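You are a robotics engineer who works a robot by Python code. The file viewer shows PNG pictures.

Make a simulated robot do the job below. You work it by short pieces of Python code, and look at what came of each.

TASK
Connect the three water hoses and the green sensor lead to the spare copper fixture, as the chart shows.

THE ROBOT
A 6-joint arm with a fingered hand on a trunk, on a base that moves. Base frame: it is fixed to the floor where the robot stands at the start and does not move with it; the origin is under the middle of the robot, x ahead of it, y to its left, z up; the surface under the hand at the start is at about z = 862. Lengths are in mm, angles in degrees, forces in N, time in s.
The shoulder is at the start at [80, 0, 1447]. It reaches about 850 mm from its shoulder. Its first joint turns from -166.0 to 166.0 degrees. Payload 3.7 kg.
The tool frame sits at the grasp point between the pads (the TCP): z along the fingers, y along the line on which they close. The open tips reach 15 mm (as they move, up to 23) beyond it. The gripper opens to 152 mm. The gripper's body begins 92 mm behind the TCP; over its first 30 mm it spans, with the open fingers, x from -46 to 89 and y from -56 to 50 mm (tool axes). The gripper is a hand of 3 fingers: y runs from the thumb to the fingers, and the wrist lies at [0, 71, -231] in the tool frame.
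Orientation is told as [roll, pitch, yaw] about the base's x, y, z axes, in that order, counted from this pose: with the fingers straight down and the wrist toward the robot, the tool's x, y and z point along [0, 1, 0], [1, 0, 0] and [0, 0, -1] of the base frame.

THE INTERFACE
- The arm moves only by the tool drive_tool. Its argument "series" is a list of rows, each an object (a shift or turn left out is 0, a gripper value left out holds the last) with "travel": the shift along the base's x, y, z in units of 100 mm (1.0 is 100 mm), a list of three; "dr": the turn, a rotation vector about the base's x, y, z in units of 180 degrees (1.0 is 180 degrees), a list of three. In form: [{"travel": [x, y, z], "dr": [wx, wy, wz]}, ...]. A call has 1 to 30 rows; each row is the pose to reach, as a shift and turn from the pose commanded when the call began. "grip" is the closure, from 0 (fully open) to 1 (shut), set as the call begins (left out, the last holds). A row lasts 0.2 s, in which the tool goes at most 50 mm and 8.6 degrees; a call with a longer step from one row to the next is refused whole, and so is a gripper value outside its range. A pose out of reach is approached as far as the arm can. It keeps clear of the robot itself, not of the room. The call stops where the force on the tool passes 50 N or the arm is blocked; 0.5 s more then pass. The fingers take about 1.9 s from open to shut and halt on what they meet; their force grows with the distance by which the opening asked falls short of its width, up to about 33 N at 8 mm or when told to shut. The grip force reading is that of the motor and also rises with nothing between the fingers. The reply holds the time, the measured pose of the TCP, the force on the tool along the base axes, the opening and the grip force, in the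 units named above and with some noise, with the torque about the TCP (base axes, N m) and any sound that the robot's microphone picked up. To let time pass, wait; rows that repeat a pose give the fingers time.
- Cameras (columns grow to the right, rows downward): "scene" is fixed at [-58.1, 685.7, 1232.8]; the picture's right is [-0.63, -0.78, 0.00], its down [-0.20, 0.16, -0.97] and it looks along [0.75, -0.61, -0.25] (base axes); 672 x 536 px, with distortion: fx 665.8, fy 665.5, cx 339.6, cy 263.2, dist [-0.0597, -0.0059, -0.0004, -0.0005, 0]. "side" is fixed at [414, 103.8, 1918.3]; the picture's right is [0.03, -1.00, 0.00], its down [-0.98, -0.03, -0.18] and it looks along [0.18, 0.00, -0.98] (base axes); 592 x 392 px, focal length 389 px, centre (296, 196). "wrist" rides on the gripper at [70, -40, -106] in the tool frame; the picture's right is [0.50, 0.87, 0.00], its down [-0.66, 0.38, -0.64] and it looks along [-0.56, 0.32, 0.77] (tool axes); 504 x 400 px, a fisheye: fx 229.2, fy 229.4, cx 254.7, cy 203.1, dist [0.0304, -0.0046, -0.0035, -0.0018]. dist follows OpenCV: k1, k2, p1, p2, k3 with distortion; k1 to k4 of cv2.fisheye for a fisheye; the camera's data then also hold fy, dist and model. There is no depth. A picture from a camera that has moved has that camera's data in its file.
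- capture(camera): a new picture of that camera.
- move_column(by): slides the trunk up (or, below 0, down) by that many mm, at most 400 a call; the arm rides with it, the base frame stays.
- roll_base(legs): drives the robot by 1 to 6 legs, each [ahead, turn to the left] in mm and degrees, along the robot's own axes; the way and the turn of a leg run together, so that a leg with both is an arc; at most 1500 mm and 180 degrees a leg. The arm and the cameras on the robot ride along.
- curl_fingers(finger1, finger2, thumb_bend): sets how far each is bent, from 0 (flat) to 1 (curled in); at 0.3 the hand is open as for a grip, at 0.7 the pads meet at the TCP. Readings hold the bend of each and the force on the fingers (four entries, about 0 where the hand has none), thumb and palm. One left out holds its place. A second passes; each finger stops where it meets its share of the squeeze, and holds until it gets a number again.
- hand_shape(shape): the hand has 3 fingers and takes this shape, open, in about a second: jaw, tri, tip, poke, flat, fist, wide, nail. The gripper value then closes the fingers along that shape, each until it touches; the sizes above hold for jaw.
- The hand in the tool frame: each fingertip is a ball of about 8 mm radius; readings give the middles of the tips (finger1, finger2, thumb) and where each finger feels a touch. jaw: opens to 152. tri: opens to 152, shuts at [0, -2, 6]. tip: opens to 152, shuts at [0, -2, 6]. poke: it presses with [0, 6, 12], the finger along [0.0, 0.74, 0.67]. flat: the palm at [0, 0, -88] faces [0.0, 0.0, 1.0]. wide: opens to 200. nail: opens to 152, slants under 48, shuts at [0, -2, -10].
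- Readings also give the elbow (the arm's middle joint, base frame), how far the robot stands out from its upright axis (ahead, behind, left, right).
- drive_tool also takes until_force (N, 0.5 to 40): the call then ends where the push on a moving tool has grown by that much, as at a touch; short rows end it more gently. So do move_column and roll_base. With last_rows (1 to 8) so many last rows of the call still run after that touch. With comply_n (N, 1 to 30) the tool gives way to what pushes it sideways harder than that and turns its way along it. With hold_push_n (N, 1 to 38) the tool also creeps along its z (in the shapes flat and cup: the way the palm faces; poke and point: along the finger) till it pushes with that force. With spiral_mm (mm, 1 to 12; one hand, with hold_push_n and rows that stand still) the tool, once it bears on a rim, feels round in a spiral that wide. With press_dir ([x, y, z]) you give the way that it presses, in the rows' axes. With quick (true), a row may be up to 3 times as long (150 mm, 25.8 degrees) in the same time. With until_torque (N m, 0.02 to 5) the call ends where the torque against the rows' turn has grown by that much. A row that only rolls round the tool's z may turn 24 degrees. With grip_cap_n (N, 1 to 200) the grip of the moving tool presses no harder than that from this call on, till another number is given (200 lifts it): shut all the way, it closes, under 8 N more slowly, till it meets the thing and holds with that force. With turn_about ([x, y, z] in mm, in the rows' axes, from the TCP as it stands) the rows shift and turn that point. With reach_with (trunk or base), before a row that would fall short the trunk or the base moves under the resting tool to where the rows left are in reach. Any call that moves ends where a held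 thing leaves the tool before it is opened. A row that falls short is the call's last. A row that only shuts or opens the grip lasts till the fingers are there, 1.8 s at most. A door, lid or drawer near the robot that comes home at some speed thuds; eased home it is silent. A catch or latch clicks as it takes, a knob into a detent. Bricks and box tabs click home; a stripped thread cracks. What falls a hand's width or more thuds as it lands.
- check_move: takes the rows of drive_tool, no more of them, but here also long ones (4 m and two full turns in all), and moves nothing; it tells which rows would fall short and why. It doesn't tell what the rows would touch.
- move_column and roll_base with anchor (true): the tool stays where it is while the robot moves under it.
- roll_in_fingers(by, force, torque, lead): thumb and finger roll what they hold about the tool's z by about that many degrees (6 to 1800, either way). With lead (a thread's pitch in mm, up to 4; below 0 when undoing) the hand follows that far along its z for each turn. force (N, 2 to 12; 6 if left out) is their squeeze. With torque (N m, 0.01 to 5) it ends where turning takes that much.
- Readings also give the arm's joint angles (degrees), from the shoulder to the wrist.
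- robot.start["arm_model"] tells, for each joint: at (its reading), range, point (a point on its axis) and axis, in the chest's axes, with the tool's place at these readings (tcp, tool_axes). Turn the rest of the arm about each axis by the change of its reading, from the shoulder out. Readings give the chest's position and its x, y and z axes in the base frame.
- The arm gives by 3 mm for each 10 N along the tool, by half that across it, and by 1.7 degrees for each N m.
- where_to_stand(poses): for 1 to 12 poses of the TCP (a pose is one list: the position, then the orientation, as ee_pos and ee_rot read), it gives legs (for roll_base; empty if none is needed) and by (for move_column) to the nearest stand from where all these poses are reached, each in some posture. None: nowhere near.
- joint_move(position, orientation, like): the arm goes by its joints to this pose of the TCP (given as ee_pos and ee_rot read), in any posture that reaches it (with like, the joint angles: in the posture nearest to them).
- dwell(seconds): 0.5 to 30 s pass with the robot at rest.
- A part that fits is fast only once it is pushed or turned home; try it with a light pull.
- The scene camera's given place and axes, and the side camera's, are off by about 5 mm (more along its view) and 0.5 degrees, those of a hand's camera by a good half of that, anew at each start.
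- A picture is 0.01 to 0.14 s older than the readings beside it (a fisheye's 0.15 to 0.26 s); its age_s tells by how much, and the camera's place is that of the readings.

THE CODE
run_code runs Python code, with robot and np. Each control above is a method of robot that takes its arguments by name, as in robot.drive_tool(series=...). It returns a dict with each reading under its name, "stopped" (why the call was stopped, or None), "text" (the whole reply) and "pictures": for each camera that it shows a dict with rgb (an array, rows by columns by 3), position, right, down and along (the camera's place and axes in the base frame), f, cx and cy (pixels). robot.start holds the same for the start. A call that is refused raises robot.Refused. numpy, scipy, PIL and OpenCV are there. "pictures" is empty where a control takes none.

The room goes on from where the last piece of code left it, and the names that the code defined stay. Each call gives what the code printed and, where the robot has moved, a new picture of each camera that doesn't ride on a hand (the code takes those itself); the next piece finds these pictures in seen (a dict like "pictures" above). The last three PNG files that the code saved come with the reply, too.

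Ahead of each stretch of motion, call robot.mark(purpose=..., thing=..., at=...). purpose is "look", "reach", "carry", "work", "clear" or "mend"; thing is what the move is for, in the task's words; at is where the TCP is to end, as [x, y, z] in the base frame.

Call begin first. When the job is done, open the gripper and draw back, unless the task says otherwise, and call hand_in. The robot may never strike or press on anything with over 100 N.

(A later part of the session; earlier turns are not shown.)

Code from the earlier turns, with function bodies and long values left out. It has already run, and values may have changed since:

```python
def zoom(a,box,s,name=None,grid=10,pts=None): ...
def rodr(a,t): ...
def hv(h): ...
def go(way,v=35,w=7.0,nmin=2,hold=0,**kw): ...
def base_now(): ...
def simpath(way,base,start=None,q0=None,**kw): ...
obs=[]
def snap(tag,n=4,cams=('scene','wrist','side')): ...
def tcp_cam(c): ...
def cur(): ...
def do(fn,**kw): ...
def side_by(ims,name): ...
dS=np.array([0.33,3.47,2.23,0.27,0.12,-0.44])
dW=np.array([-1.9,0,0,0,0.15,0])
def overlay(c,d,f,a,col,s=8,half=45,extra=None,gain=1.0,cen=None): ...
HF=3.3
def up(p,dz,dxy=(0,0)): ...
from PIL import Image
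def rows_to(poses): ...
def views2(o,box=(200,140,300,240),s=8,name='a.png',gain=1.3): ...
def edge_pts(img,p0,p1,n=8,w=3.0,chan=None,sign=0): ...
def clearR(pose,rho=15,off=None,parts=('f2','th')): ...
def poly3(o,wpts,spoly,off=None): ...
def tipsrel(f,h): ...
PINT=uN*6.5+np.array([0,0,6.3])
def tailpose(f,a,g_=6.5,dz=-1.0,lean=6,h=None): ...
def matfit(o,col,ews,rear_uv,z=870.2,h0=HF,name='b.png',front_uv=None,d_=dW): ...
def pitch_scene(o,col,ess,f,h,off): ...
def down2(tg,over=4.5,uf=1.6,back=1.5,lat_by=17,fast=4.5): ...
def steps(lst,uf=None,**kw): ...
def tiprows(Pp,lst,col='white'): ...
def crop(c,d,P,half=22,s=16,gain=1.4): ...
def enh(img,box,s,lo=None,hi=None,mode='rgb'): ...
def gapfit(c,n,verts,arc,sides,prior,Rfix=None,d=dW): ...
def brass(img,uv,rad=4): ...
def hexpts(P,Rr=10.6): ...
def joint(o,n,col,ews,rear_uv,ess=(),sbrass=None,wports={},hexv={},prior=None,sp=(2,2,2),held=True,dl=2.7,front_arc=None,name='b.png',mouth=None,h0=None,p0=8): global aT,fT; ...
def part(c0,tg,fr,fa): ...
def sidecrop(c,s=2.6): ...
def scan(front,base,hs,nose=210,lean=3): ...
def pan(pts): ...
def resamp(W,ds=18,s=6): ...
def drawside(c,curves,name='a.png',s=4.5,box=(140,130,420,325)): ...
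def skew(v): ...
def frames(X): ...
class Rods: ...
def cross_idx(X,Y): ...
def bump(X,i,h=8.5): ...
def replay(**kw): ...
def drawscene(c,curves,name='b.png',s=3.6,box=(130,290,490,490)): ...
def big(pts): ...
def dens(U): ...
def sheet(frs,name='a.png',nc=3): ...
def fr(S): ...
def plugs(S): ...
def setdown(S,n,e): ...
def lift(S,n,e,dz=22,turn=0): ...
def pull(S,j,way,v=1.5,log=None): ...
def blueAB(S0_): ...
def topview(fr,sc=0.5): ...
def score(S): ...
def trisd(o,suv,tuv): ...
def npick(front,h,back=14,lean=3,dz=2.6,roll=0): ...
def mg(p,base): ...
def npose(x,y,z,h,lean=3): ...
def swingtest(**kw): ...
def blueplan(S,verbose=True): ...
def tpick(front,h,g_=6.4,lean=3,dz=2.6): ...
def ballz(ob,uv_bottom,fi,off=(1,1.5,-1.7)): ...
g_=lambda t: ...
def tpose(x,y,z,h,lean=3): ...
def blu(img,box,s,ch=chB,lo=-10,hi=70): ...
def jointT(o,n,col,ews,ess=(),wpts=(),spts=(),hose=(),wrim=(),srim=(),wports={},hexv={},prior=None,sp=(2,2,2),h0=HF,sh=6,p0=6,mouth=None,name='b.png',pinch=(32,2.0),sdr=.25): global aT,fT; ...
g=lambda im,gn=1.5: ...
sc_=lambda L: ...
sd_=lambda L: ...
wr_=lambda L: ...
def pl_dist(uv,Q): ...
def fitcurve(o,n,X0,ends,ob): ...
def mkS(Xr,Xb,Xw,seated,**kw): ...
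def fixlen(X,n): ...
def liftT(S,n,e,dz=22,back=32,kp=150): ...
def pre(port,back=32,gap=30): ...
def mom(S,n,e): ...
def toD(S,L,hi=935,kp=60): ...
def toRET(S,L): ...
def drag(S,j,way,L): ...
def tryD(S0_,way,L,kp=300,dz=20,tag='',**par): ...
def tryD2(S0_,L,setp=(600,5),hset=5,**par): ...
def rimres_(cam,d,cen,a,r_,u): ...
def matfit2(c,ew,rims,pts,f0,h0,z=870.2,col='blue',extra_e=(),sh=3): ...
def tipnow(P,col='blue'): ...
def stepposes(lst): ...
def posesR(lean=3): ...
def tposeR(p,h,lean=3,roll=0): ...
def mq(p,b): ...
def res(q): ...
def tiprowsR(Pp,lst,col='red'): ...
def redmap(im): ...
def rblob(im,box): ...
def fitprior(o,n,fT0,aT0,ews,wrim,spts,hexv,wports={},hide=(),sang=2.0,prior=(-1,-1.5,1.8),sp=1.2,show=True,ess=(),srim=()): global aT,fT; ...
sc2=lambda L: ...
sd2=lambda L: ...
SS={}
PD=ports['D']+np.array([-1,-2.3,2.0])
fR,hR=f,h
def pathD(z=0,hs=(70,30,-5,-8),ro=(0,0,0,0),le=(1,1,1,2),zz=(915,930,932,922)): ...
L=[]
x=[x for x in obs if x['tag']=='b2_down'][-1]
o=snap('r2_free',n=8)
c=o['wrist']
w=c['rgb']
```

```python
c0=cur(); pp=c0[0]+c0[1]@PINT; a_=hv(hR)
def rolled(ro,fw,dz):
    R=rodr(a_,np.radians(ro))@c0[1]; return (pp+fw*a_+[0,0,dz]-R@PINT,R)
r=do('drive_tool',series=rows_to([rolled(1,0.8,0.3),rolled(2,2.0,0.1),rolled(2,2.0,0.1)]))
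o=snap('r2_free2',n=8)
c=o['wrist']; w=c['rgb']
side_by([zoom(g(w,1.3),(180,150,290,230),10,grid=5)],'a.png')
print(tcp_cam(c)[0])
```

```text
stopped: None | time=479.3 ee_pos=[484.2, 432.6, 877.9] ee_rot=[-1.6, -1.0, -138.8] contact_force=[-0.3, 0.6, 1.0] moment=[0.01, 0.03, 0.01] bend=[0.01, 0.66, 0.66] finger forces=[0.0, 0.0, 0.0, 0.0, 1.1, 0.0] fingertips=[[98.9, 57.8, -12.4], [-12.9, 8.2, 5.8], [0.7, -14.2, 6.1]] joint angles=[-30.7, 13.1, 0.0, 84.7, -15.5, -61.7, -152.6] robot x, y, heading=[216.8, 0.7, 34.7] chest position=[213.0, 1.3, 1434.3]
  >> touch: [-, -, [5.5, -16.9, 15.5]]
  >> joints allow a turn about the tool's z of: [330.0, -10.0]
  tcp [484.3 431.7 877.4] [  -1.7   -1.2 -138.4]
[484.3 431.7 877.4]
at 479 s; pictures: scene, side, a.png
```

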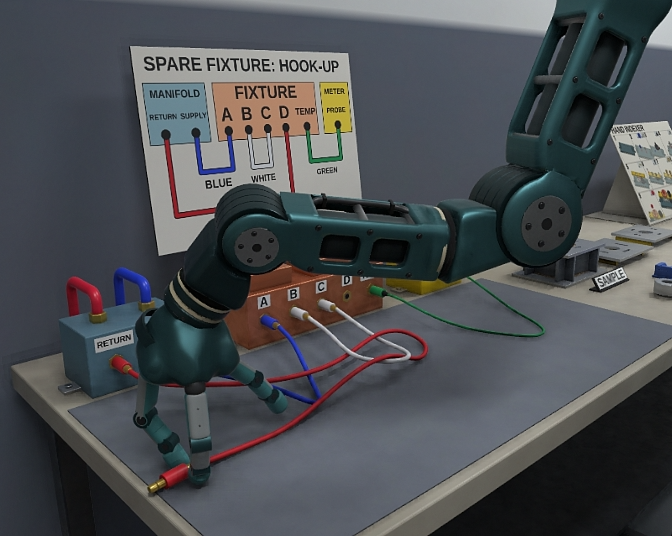

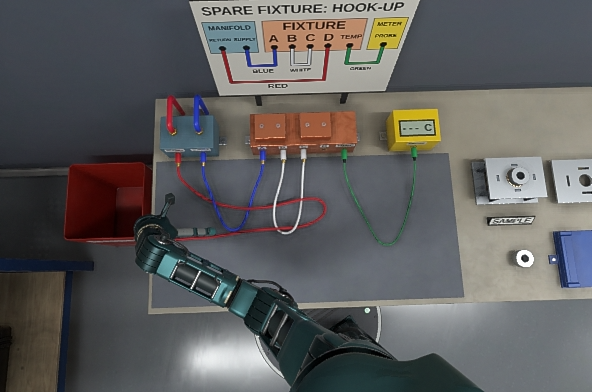

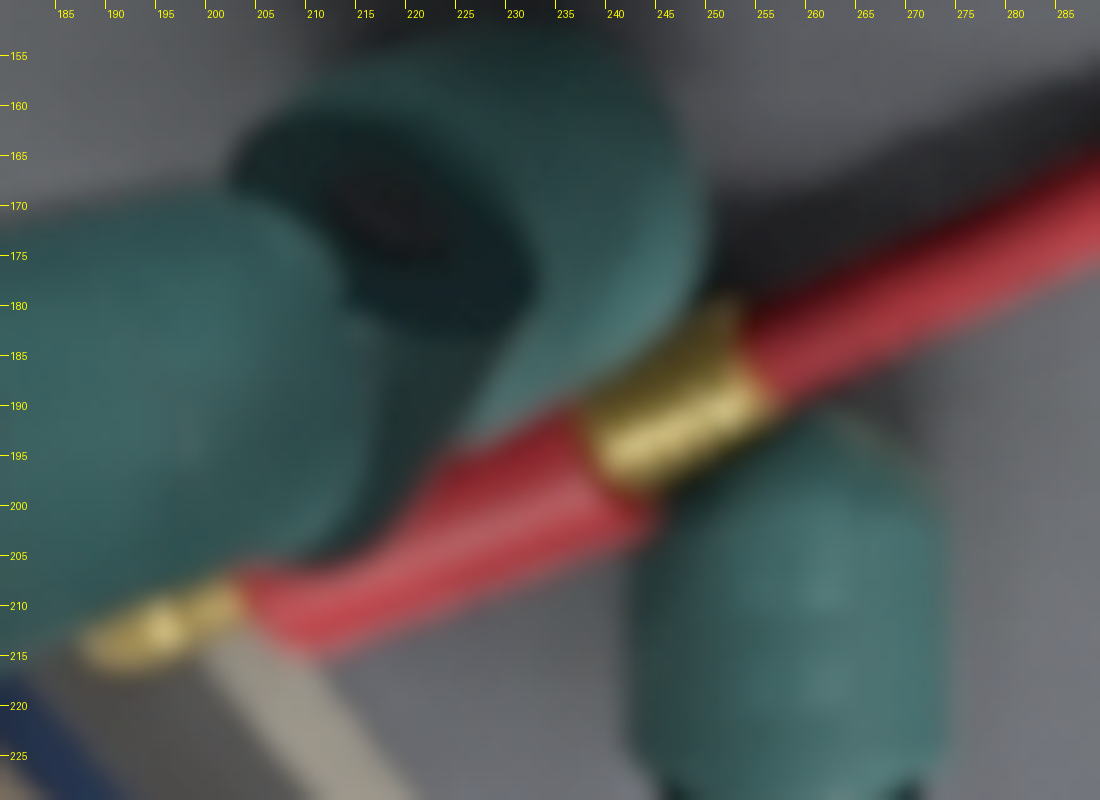

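```python
r=do('drive_tool',series=[{'travel':[-0.001,0.004,0.006]},{'travel':[-0.001,0.006,0.009]},{'travel':[-0.001,0.006,0.009]},{'travel':[-0.001,0.006,0.009]}])
if r['finger forces'][4]<0.5 and r['finger forces'][1]<0.5:
    r=do('curl_fingers',finger2=0.696,thumb_bend=0.696)
o=snap('r2_closed2',n=8)
x=[x for x in obs if x['tag']=='b2_closedR2'][-1]
side_by([zoom(g(o['wrist']['rgb'],1.3),(180,150,290,230),8,grid=10),zoom(g(x['wrist']['rgb'],1.3),(180,150,290,230),8,grid=10)],'a.png')
```

```text
stopped: None | time=480.2 ee_pos=[483.1, 435.8, 879.0] ee_rot=[-1.6, -1.0, -138.8] contact_force=[-0.3, 0.3, 0.4] mean force=[0.19, 0.03, 0.13] moment=[0.04, 0.01, 0.03] bend=[0.01, 0.66, 0.65] finger forces=[0.0, 0.1, 0.0, 0.0, 0.1, 0.1] fingertips=[[98.9, 57.8, -12.4], [-12.9, 8.2, 5.8], [0.1, -16.7, 6.4]] joint angles=[-30.8, 13.2, 0.0, 84.9, -15.5, -62.0, -152.6] robot x, y, heading=[216.8, 0.7, 34.7] chest position=[213.2, 1.7, 1434.3]
  >> joints allow a turn about the tool's z of: [330.0, -10.0]
  tcp [483.6 432.7 879.3] [  -1.8   -1.2 -138.5]
stopped: None | time=481.5 ee_pos=[483.2, 436.1, 879.2] ee_rot=[-1.6, -1.0, -138.8] contact_force=[0.3, 0.9, 0.3] mean force=[0.04, 0.27, 0.42] moment=[0.01, 0.01, 0.03] bend=[0.01, 0.68, 0.68] finger forces=[0.1, 8.2, 0.0, 0.1, 7.3, 0.1] fingertips=[[98.9, 57.8, -12.4], [-10.3, 6.7, 6.5], [0.6, -10.3, 5.6]] joint angles=[-30.8, 13.2, 0.0, 84.9, -15.5, -62.0, -152.6] robot x, y, heading=[216.8, 0.7, 34.7] chest position=[213.2, 1.8, 1434.3]
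  >> touch: [-, [-7.7, 1.4, 9.3], [-2.6, -7.2, 8.4]]
  tcp [483.6 432.9 879.4] [  -1.8   -1.2 -138.5]
at 481 s; pictures: scene, side, a.png
```

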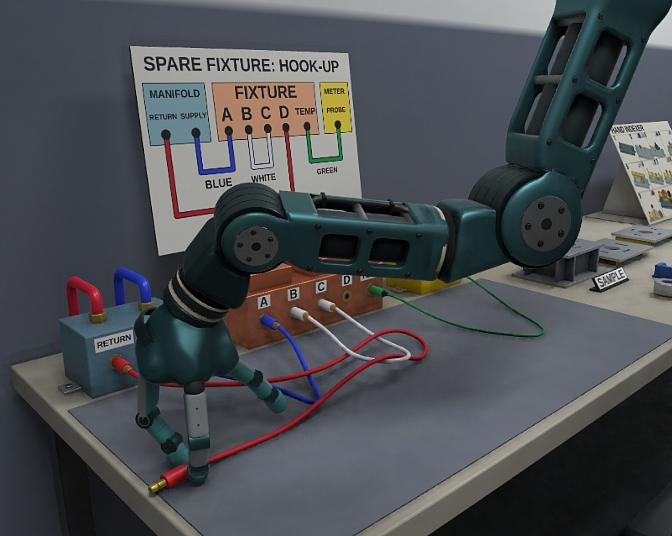

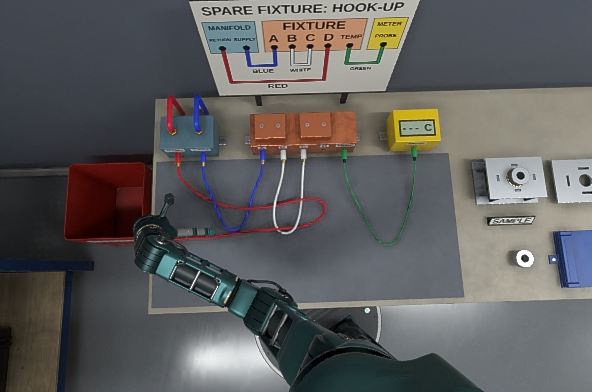

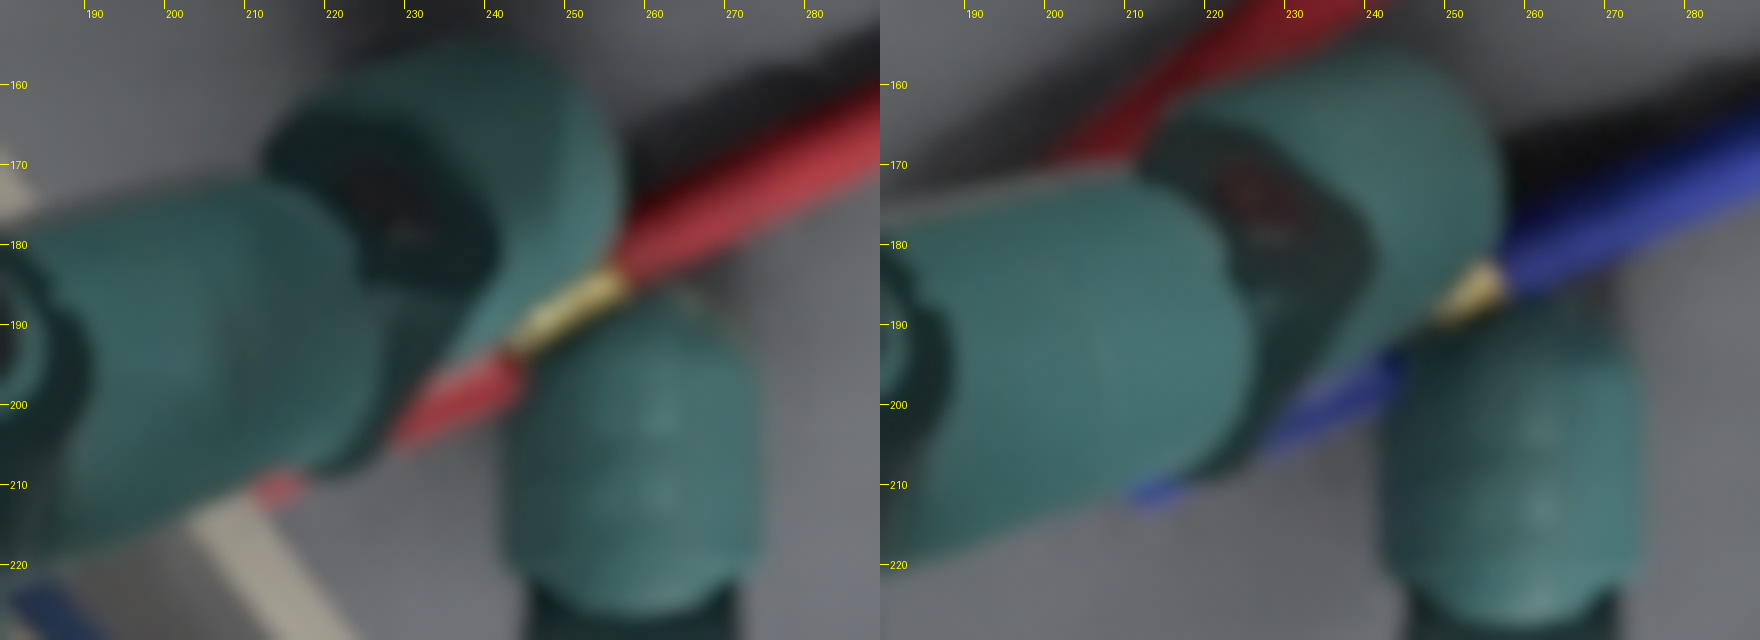

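```python
c=o['wrist']; w=c['rgb']
ew=edge_pts(w,(231,205.2),(240,200.8),4,1.8,(1,-.5,-.5))
f,h=matfit2(c,ew,[(0,7.5,(214,212.8),.5),(0,7.5,(211.3,211.5),.8),(35.5,4.2,(258.3,184.5),.7)],[],fR,hR,z=870.5,col='red')
P_,R_=tcp_cam(c); fT=R_.T@(f-P_); aT=R_.T@hv(h); fT_pick,aT_pick=fT.copy(),aT.copy(); print(fT,aT,'nose',np.degrees(np.arctan2(aT[1],aT[0]))%360)
c0=cur()
way=[up(c0,10),up(c0,24,dxy=(3,-14)),tposeR((503,350,914),77,1,2),tposeR((540,250,928),46,1,3),tposeR((575,165,932),20,1,4)]
print(simpath(way,base_now(),v=20,w=5.5)[0])
robot.mark(purpose='carry',thing='red hose plug to port D',at=tposeR(PD-hv(HF)*62,8,6)[0].round(0).tolist())
r=go(way,v=20,w=5.5)
o=snap('r2_mid',n=6)
views2(o,box=(160,150,280,250),s=8)
zoom(g(o['scene']['rgb'],1.2),(230,250,520,460),5,'c.png',grid=20)
```

```text
front [477.6 468.4 870.5] heading 103.6 rms 0.34
[-30.2 -19.2   9.5] [-0.9 -0.5  0. ] nose 207.91945316192886
[17, 15, 18, 22, 26, 29, 33, 32, 30, 28, 26, 24, 22, 21, 20, 19, 18, 17]
stopped: None | time=485.5 ee_pos=[569.0, 165.0, 938.0] ee_rot=[-2.7, -3.2, 139.7] contact_force=[-0.2, 0.5, -0.4] moment=[-0.01, 0.0, -0.03] bend=[0.01, 0.68, 0.68] finger forces=[0.0, 7.9, 0.0, 0.0, 7.6, 0.1] fingertips=[[98.9, 57.8, -12.4], [-10.3, 6.7, 6.5], [0.5, -11.2, 5.2]] joint angles=[2.2, -1.1, 0.0, 116.5, -34.6, -98.5, -117.0] robot x, y, heading=[216.8, 0.7, 34.7] chest position=[213.5, 1.5, 1434.3]
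  >> touch: [-, [-7.1, 1.2, 8.3], [-3.5, -7.1, 7.2]]
  >> joints allow a turn about the tool's z of: [20.0, -50.0]
  tcp [569.  162.9 937.7] [ -2.8  -3.2 140. ]
at 485 s; pictures: scene, side, b.png, a.png, c.png
```

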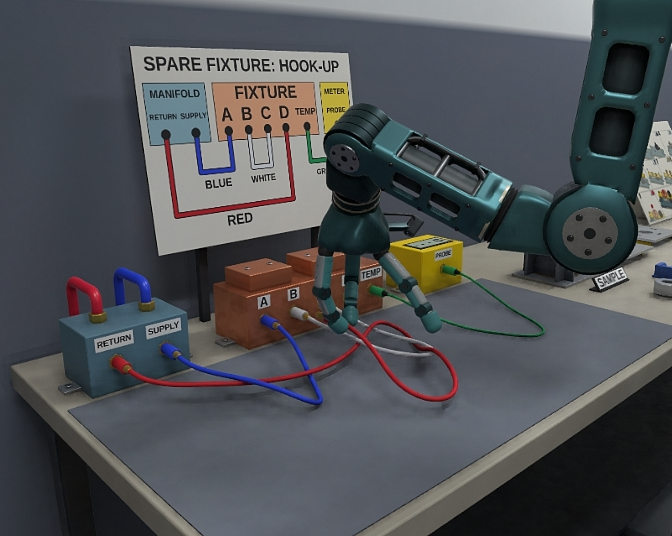

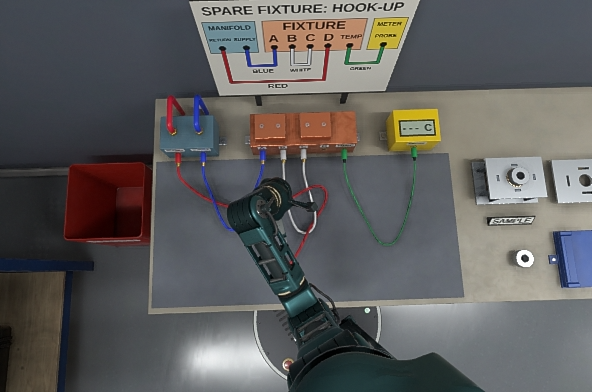

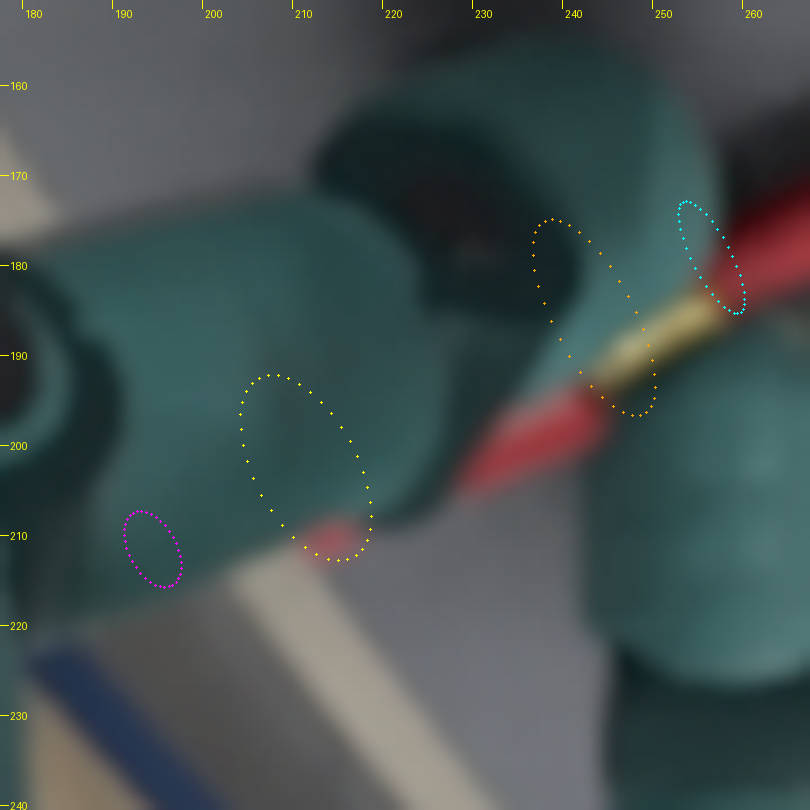

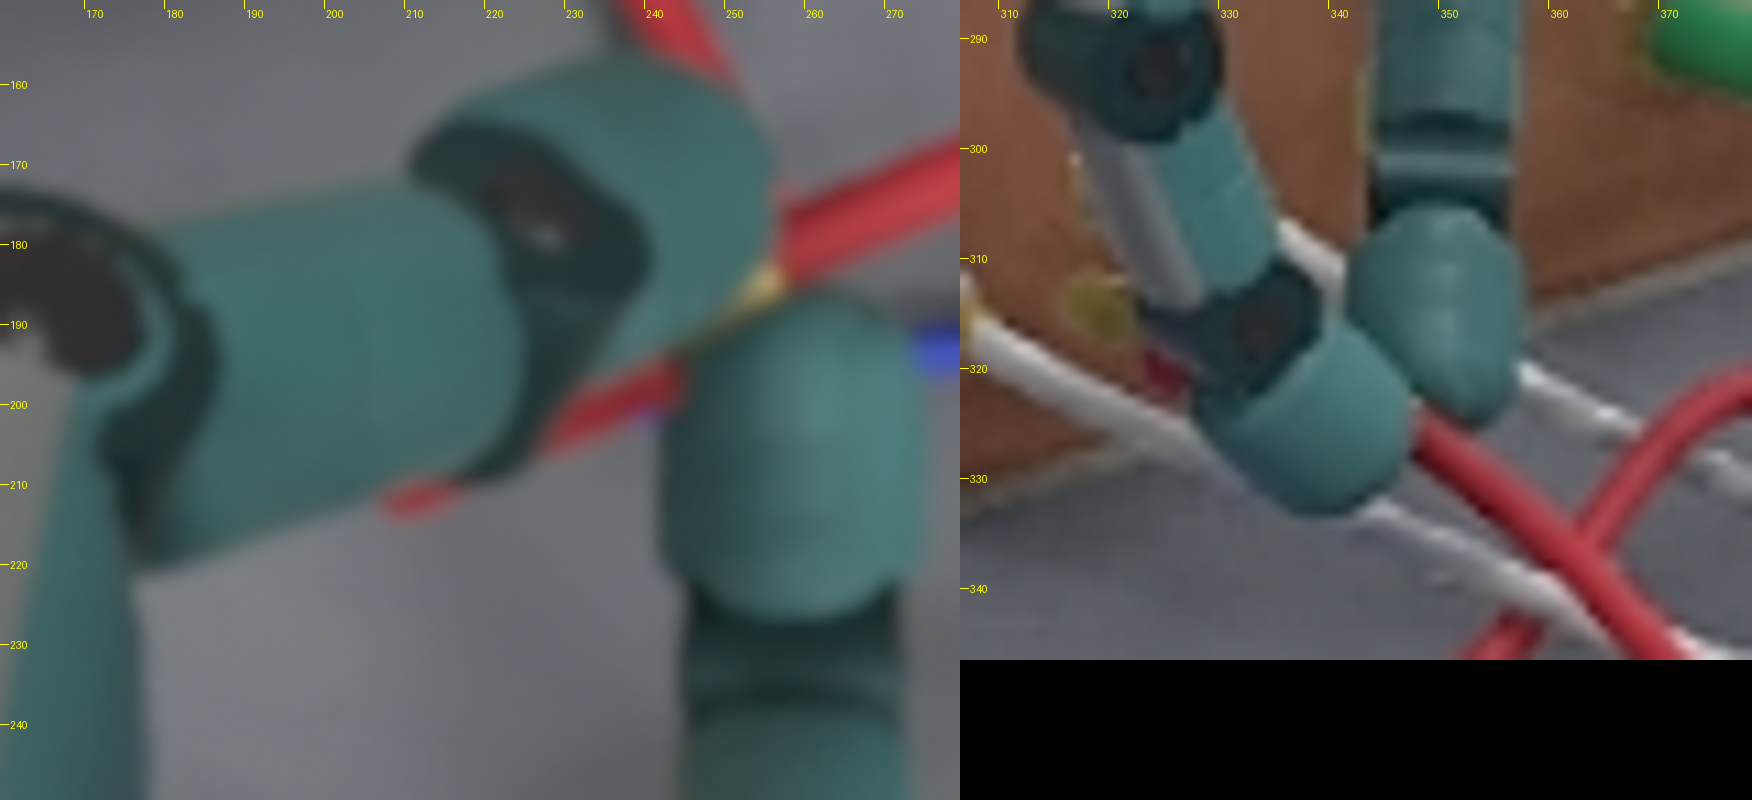

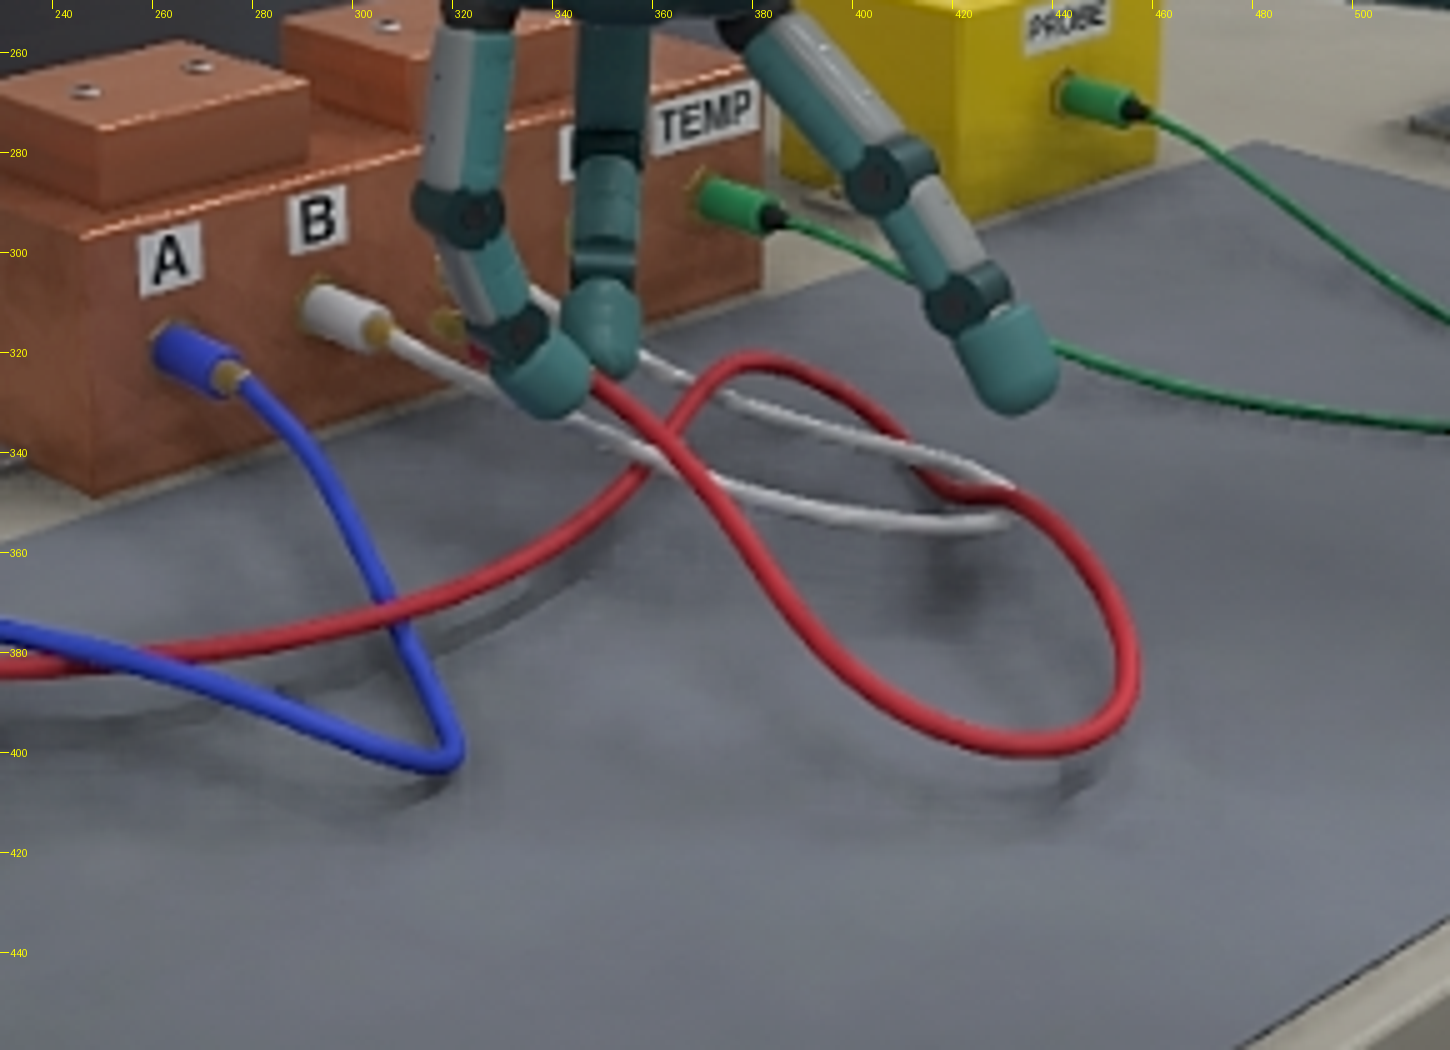

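```python
way=[tposeR((612,95,928),6,1,2),tposeR((650,42,915),4,2,0),tposeR(PD-hv(HF)*62+[0,0,1.0],7,2,0)]
print(simpath(way,base_now(),v=14,w=4)[0])
r=go(way,v=14,w=4)
o=snap('r2_pre',n=12)
views2(o,box=(160,150,280,250),s=8)
zoom(g(o['scene']['rgb'],1.2),(230,230,520,440),5,'c.png',grid=20)
```

```text
[17, 17, 17, 17, 17, 17, 18, 20, 21, 23, 25, 27, 29, 31, 33]
stopped: None | time=488.8 ee_pos=[669.2, 21.5, 907.9] ee_rot=[-1.8, 1.2, 126.8] contact_force=[-0.7, 0.6, -0.4] moment=[0.01, 0.0, -0.04] bend=[0.01, 0.68, 0.68] finger forces=[0.0, 7.9, 0.0, 0.0, 7.4, 0.1] fingertips=[[98.9, 57.8, -12.4], [-10.3, 6.7, 6.5], [0.5, -10.1, 5.1]] joint angles=[28.7, 7.3, 0.0, 98.5, -33.9, -81.8, -122.8] robot x, y, heading=[216.8, 0.7, 34.7] chest position=[214.4, -1.4, 1433.4]
  >> touch: [-, [-7.1, 0.9, 8.0], [-5.3, -8.3, 6.3]]
  >> joints allow a turn about the tool's z of: [60.0, -40.0]
  tcp [668.7  20.  907.7] [ -1.8   1.1 127.1]
at 489 s; pictures: scene, side, a.png, c.png
```

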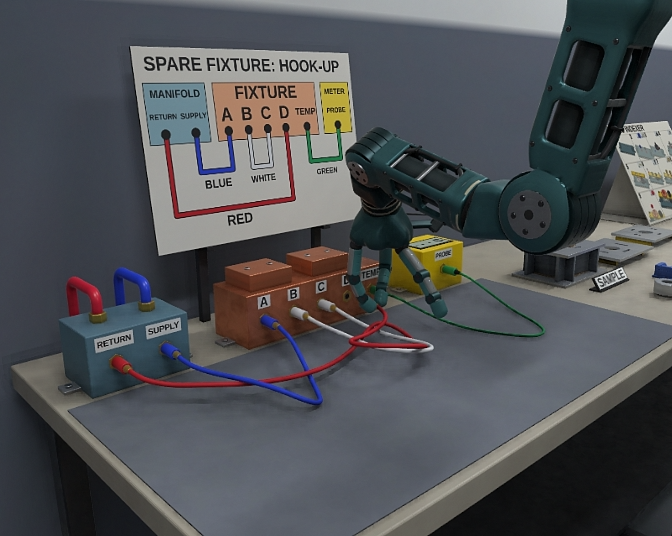

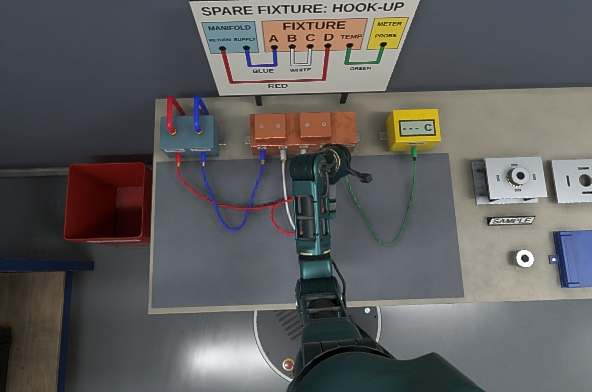

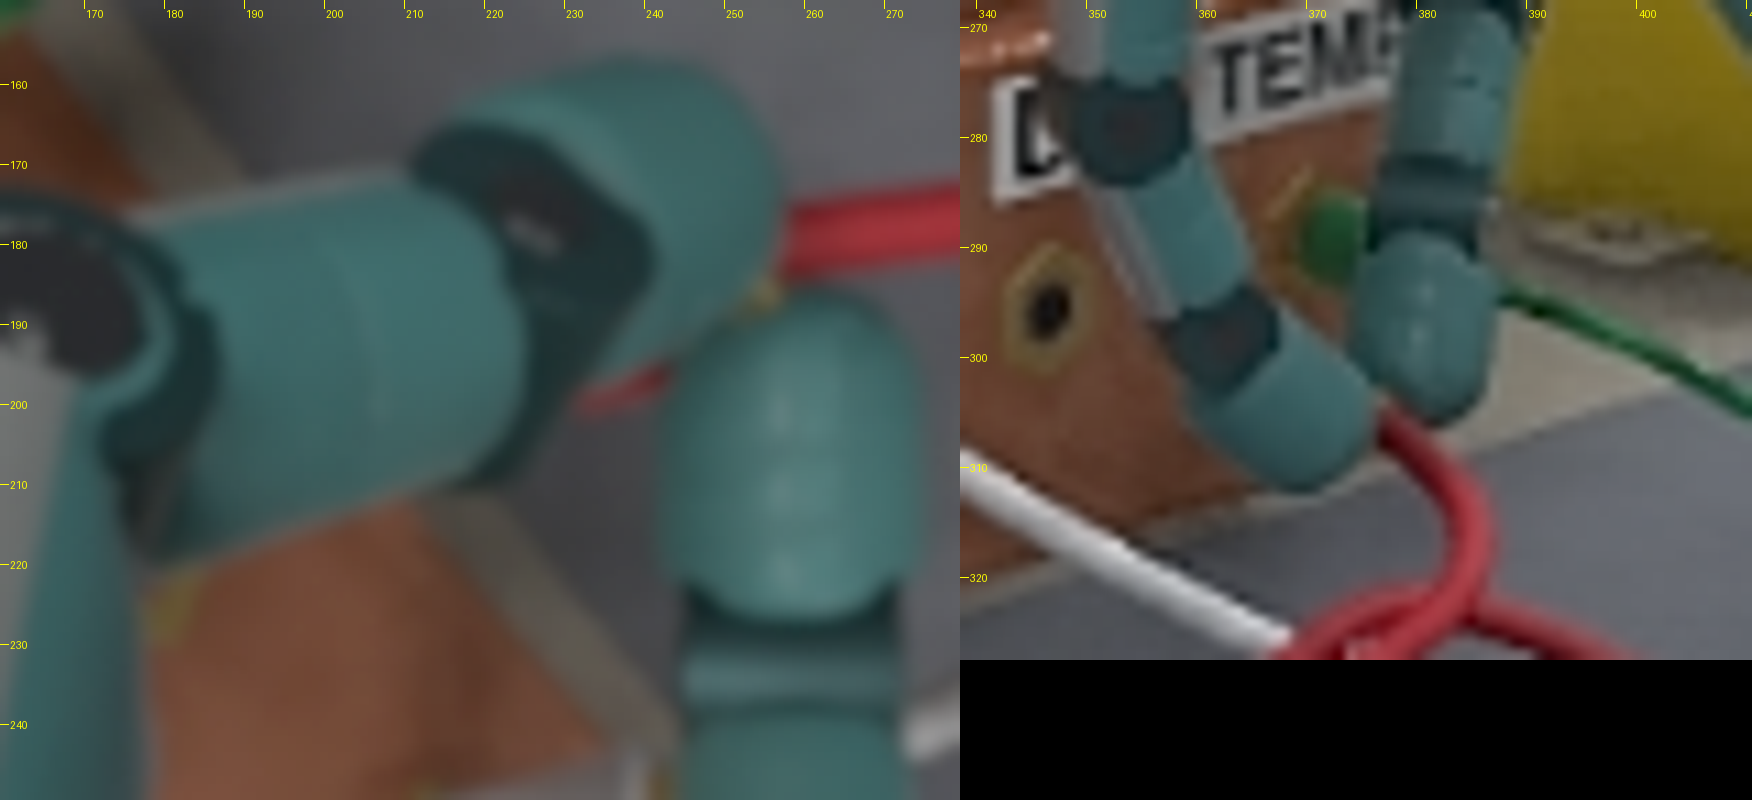

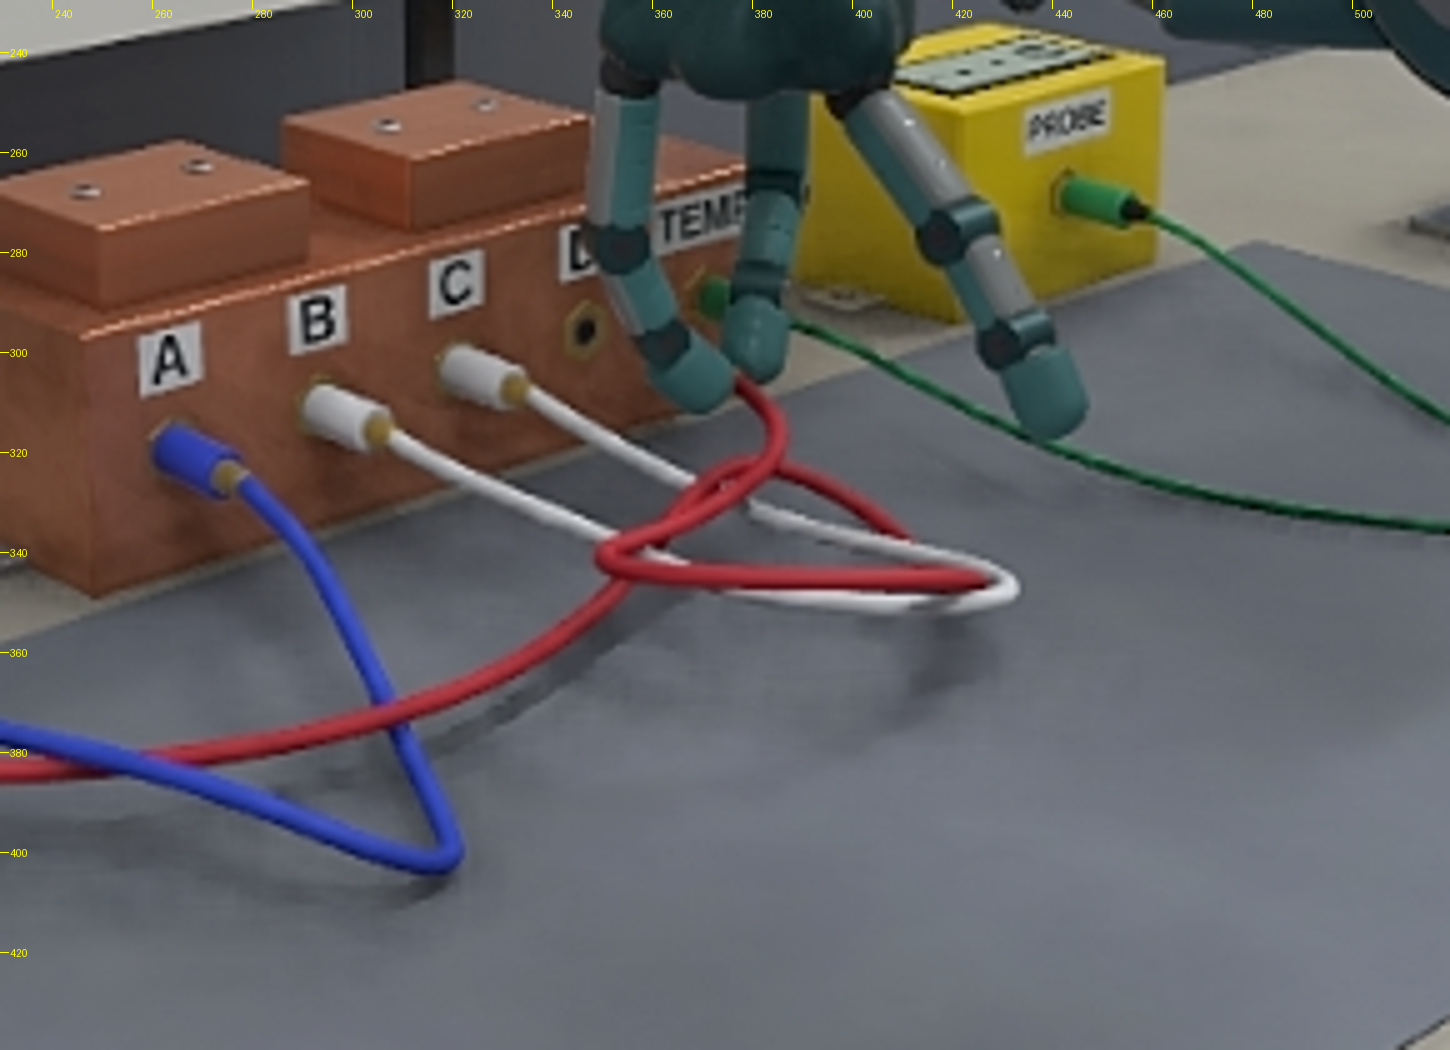

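```python
o=snap('r2_pre',n=16)
w=o['wrist']['rgb']; s_=o['scene']['rgb']
side_by([zoom(g(w),(170,160,285,240),8,grid=5),zoom(g(s_,1.6),(340,284,392,322),17,grid=5)],'a.png')
side_by([zoom(redmap(w),(170,160,285,240),8,grid=5),zoom(redmap(s_),(340,284,392,322),17,grid=5)],'c.png')
P_,R_=tcp_cam(o['wrist']); e0=fT_pick-31*aT_pick
ims=[]
for nose,le in ((216,0),(222,-4),(216,8)):
    at=np.array([np.cos(np.radians(nose))*np.cos(np.radians(le)),np.sin(np.radians(nose))*np.cos(np.radians(le)),np.sin(np.radians(le))]); f=P_+R_@(e0+31*at); a=R_@at
    print(nose,le,'head',np.degrees(np.arctan2(a[1],a[0])).round(1),'pitch',np.degrees(np.arcsin(a[2])).round(1))
    ex=[(f-a*35.4,4.2,'cyan')]; off=-np.array([-1,-2.3,2.0])
    im=Image.new('RGB',(600,1200)); im.paste(overlay(o['wrist'],dW,f,a,'red',s=6,half=50,gain=1.3,extra=ex),(0,0)); im.paste(overlay(o['scene'],dS,f+off,a,'red',s=12,half=25,gain=1.5,extra=[(e[0]+off,e[1],e[2]) for e in ex]),(0,600)); ims.append(im)
side_by(ims,'b.png')
```

```text
216 0 head 1.1 pitch 2.1
222 -4 head -4.9 pitch 6.1
216 8 head 1.1 pitch -5.9
at 489 s; pictures: a.png, c.png, b.png
```

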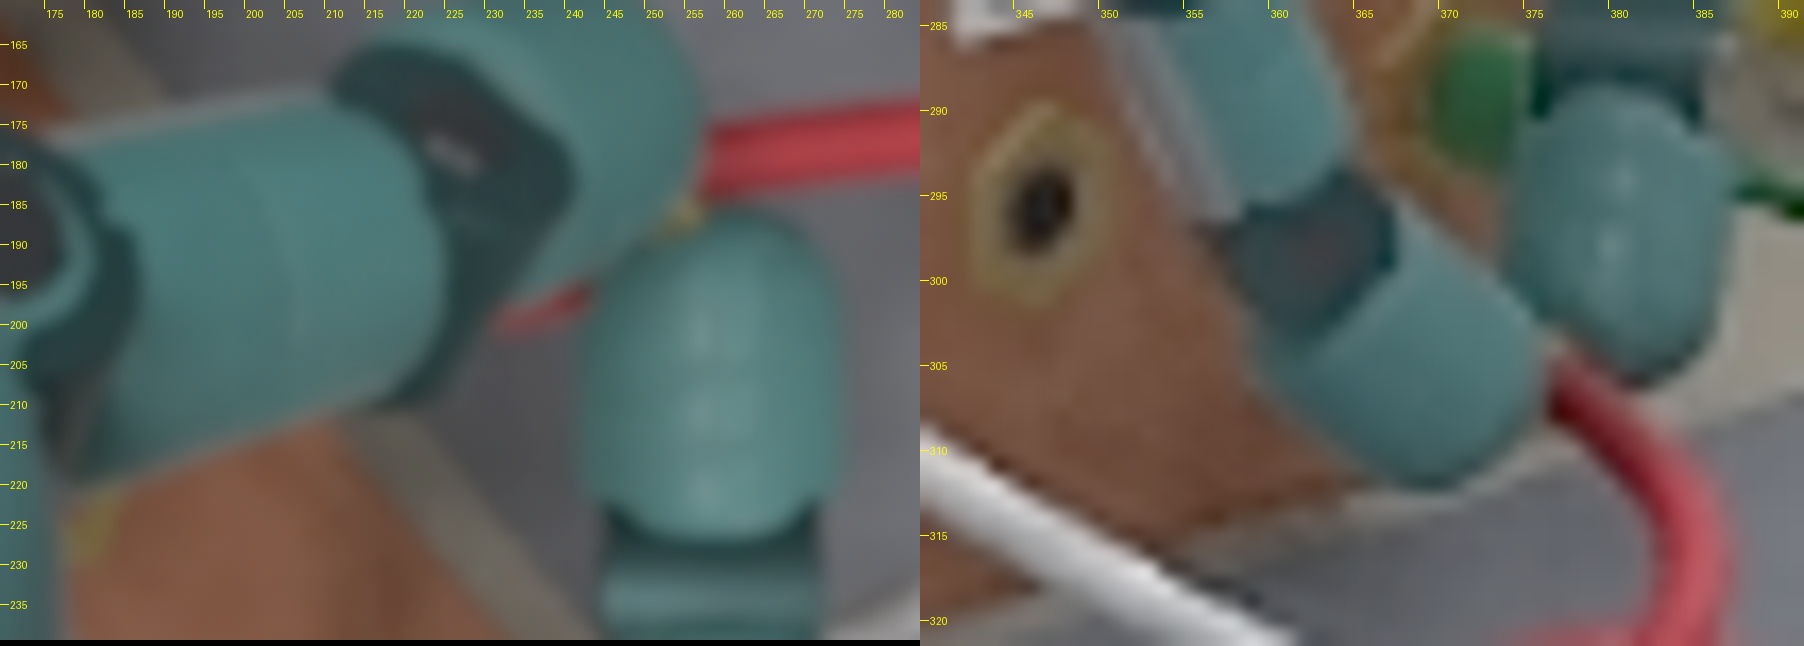

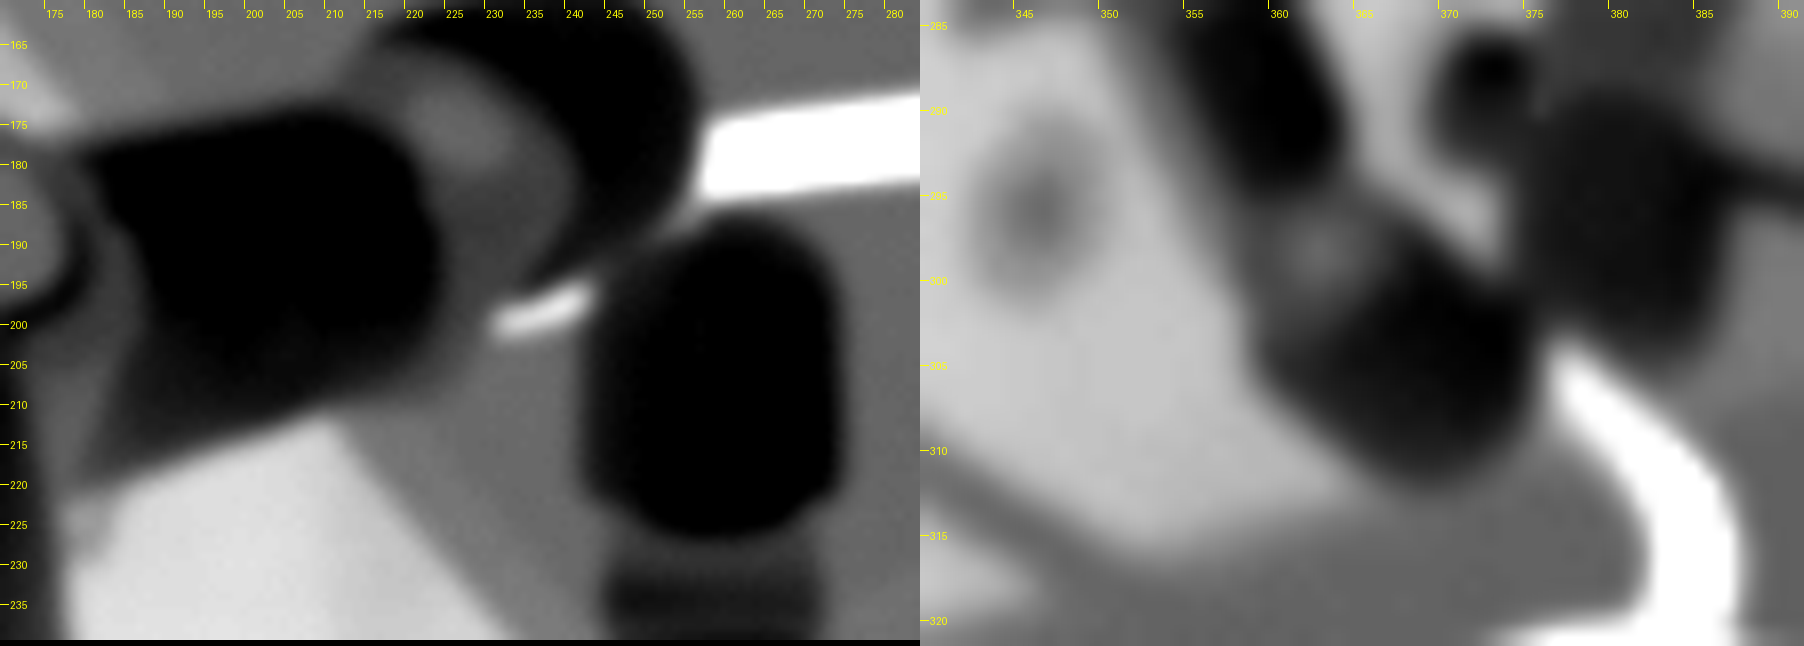

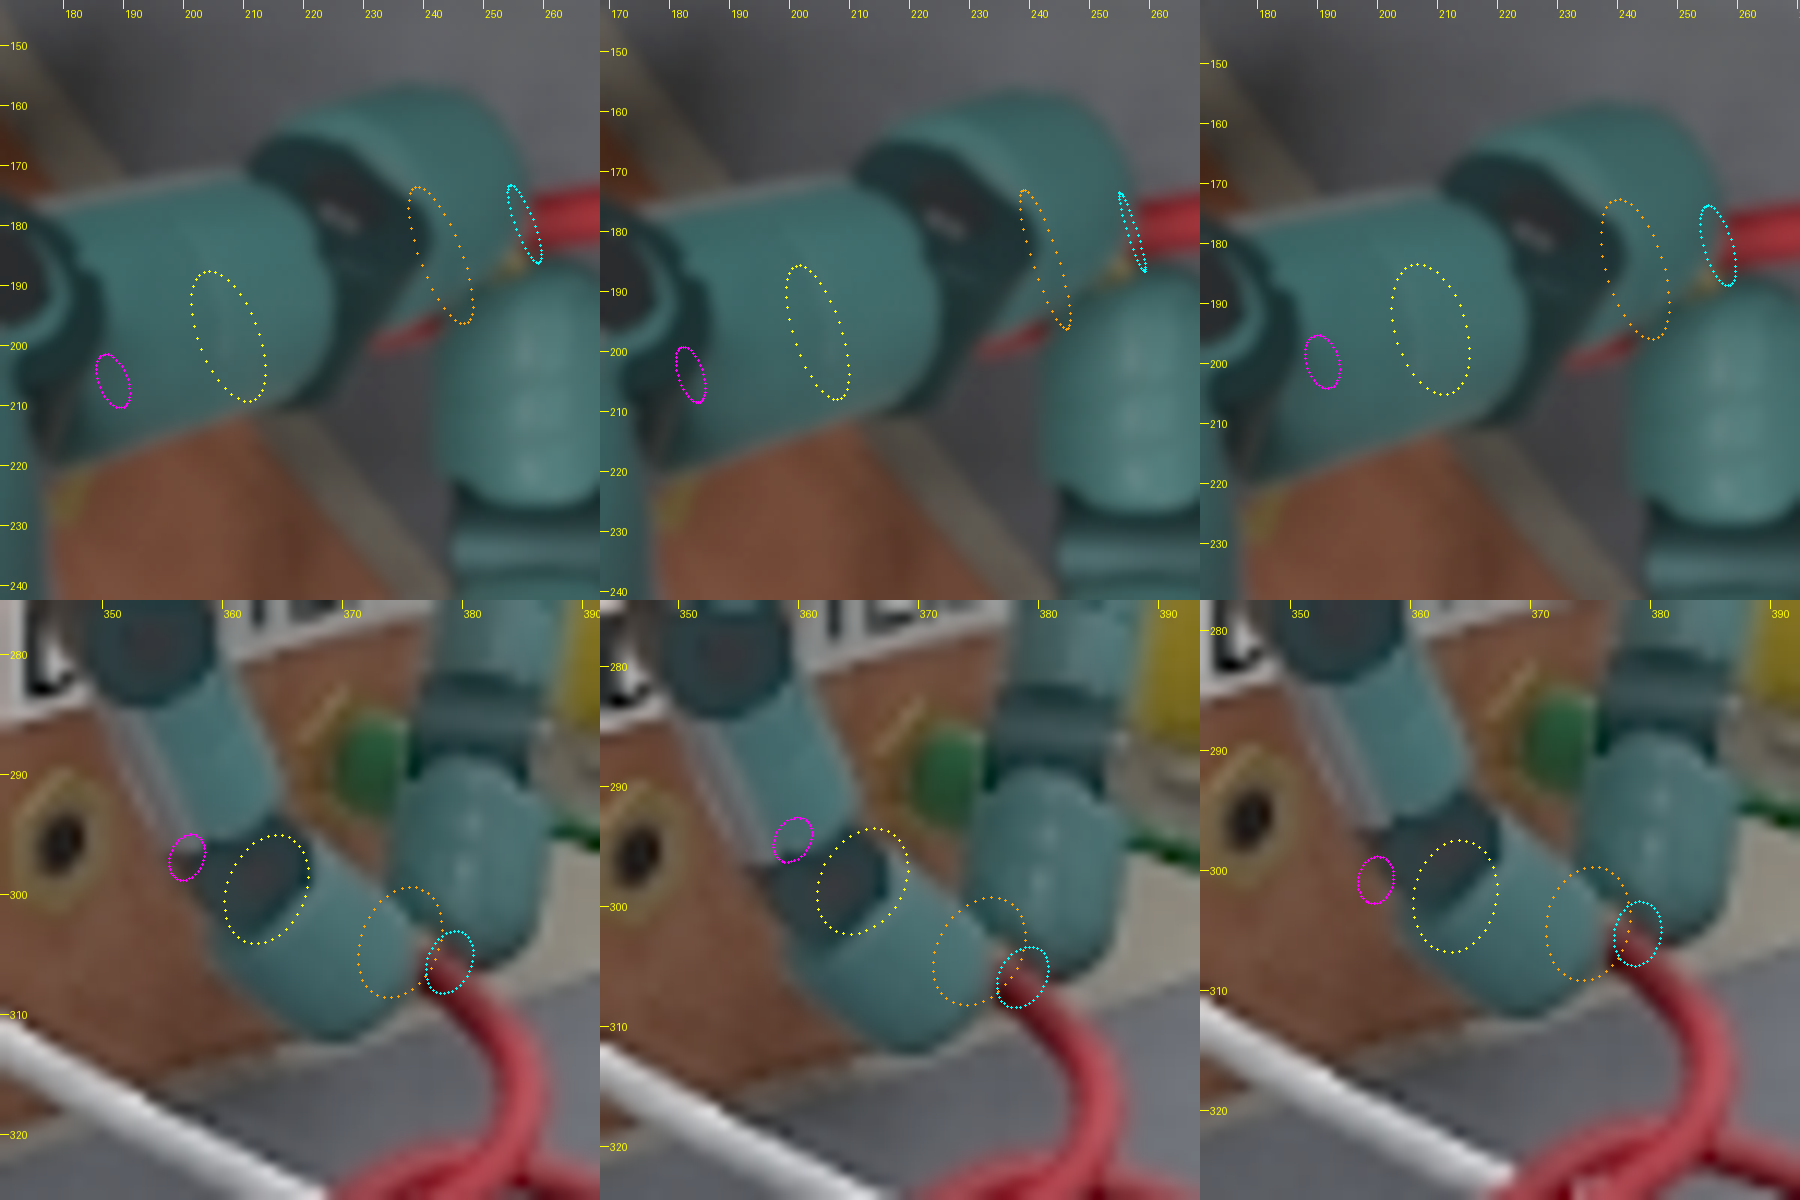

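```python
r=steps([(0,0.1,0.4,0,2.5),(0,0.3,0.9,0,5.2),(0,0.4,1.3,0,7.8),(0,0.5,1.5,0,10)])
o=snap('r2_pre2',n=16)
w=o['wrist']['rgb']; s_=o['scene']['rgb']
side_by([zoom(g(w),(160,160,285,240),8,grid=5),zoom(g(s_,1.5),(338,282,390,322),17,grid=5)],'a.png')
side_by([zoom(redmap(w),(160,160,285,240),8,grid=5),enh(s_,(338,282,390,322),17,mode='y',lo=-12,hi=12)],'c.png')
```

```text
stopped: None | time=489.9 ee_pos=[669.5, 23.8, 909.5] ee_rot=[-1.8, 1.2, 136.7] contact_force=[-0.5, 1.7, -0.6] moment=[-0.01, 0.01, 0.0] bend=[0.01, 0.68, 0.68] finger forces=[0.1, 7.9, 0.0, 0.1, 7.4, 0.0] fingertips=[[98.9, 57.8, -12.4], [-10.3, 6.7, 6.5], [0.5, -10.1, 5.1]] joint angles=[29.9, 5.8, 0.0, 100.7, -29.0, -76.8, -132.4] robot x, y, heading=[216.8, 0.7, 34.7] chest position=[214.0, -1.2, 1433.4]
  >> touch: [-, [-7.1, 0.5, 8.0], [-4.9, -7.5, 7.1]]
  >> joints allow a turn about the tool's z of: [60.0, -30.0]
  tcp [668.4  21.6 907.8] [ -1.8   1.1 137. ]
at 490 s; pictures: scene, side, a.png, c.png
```

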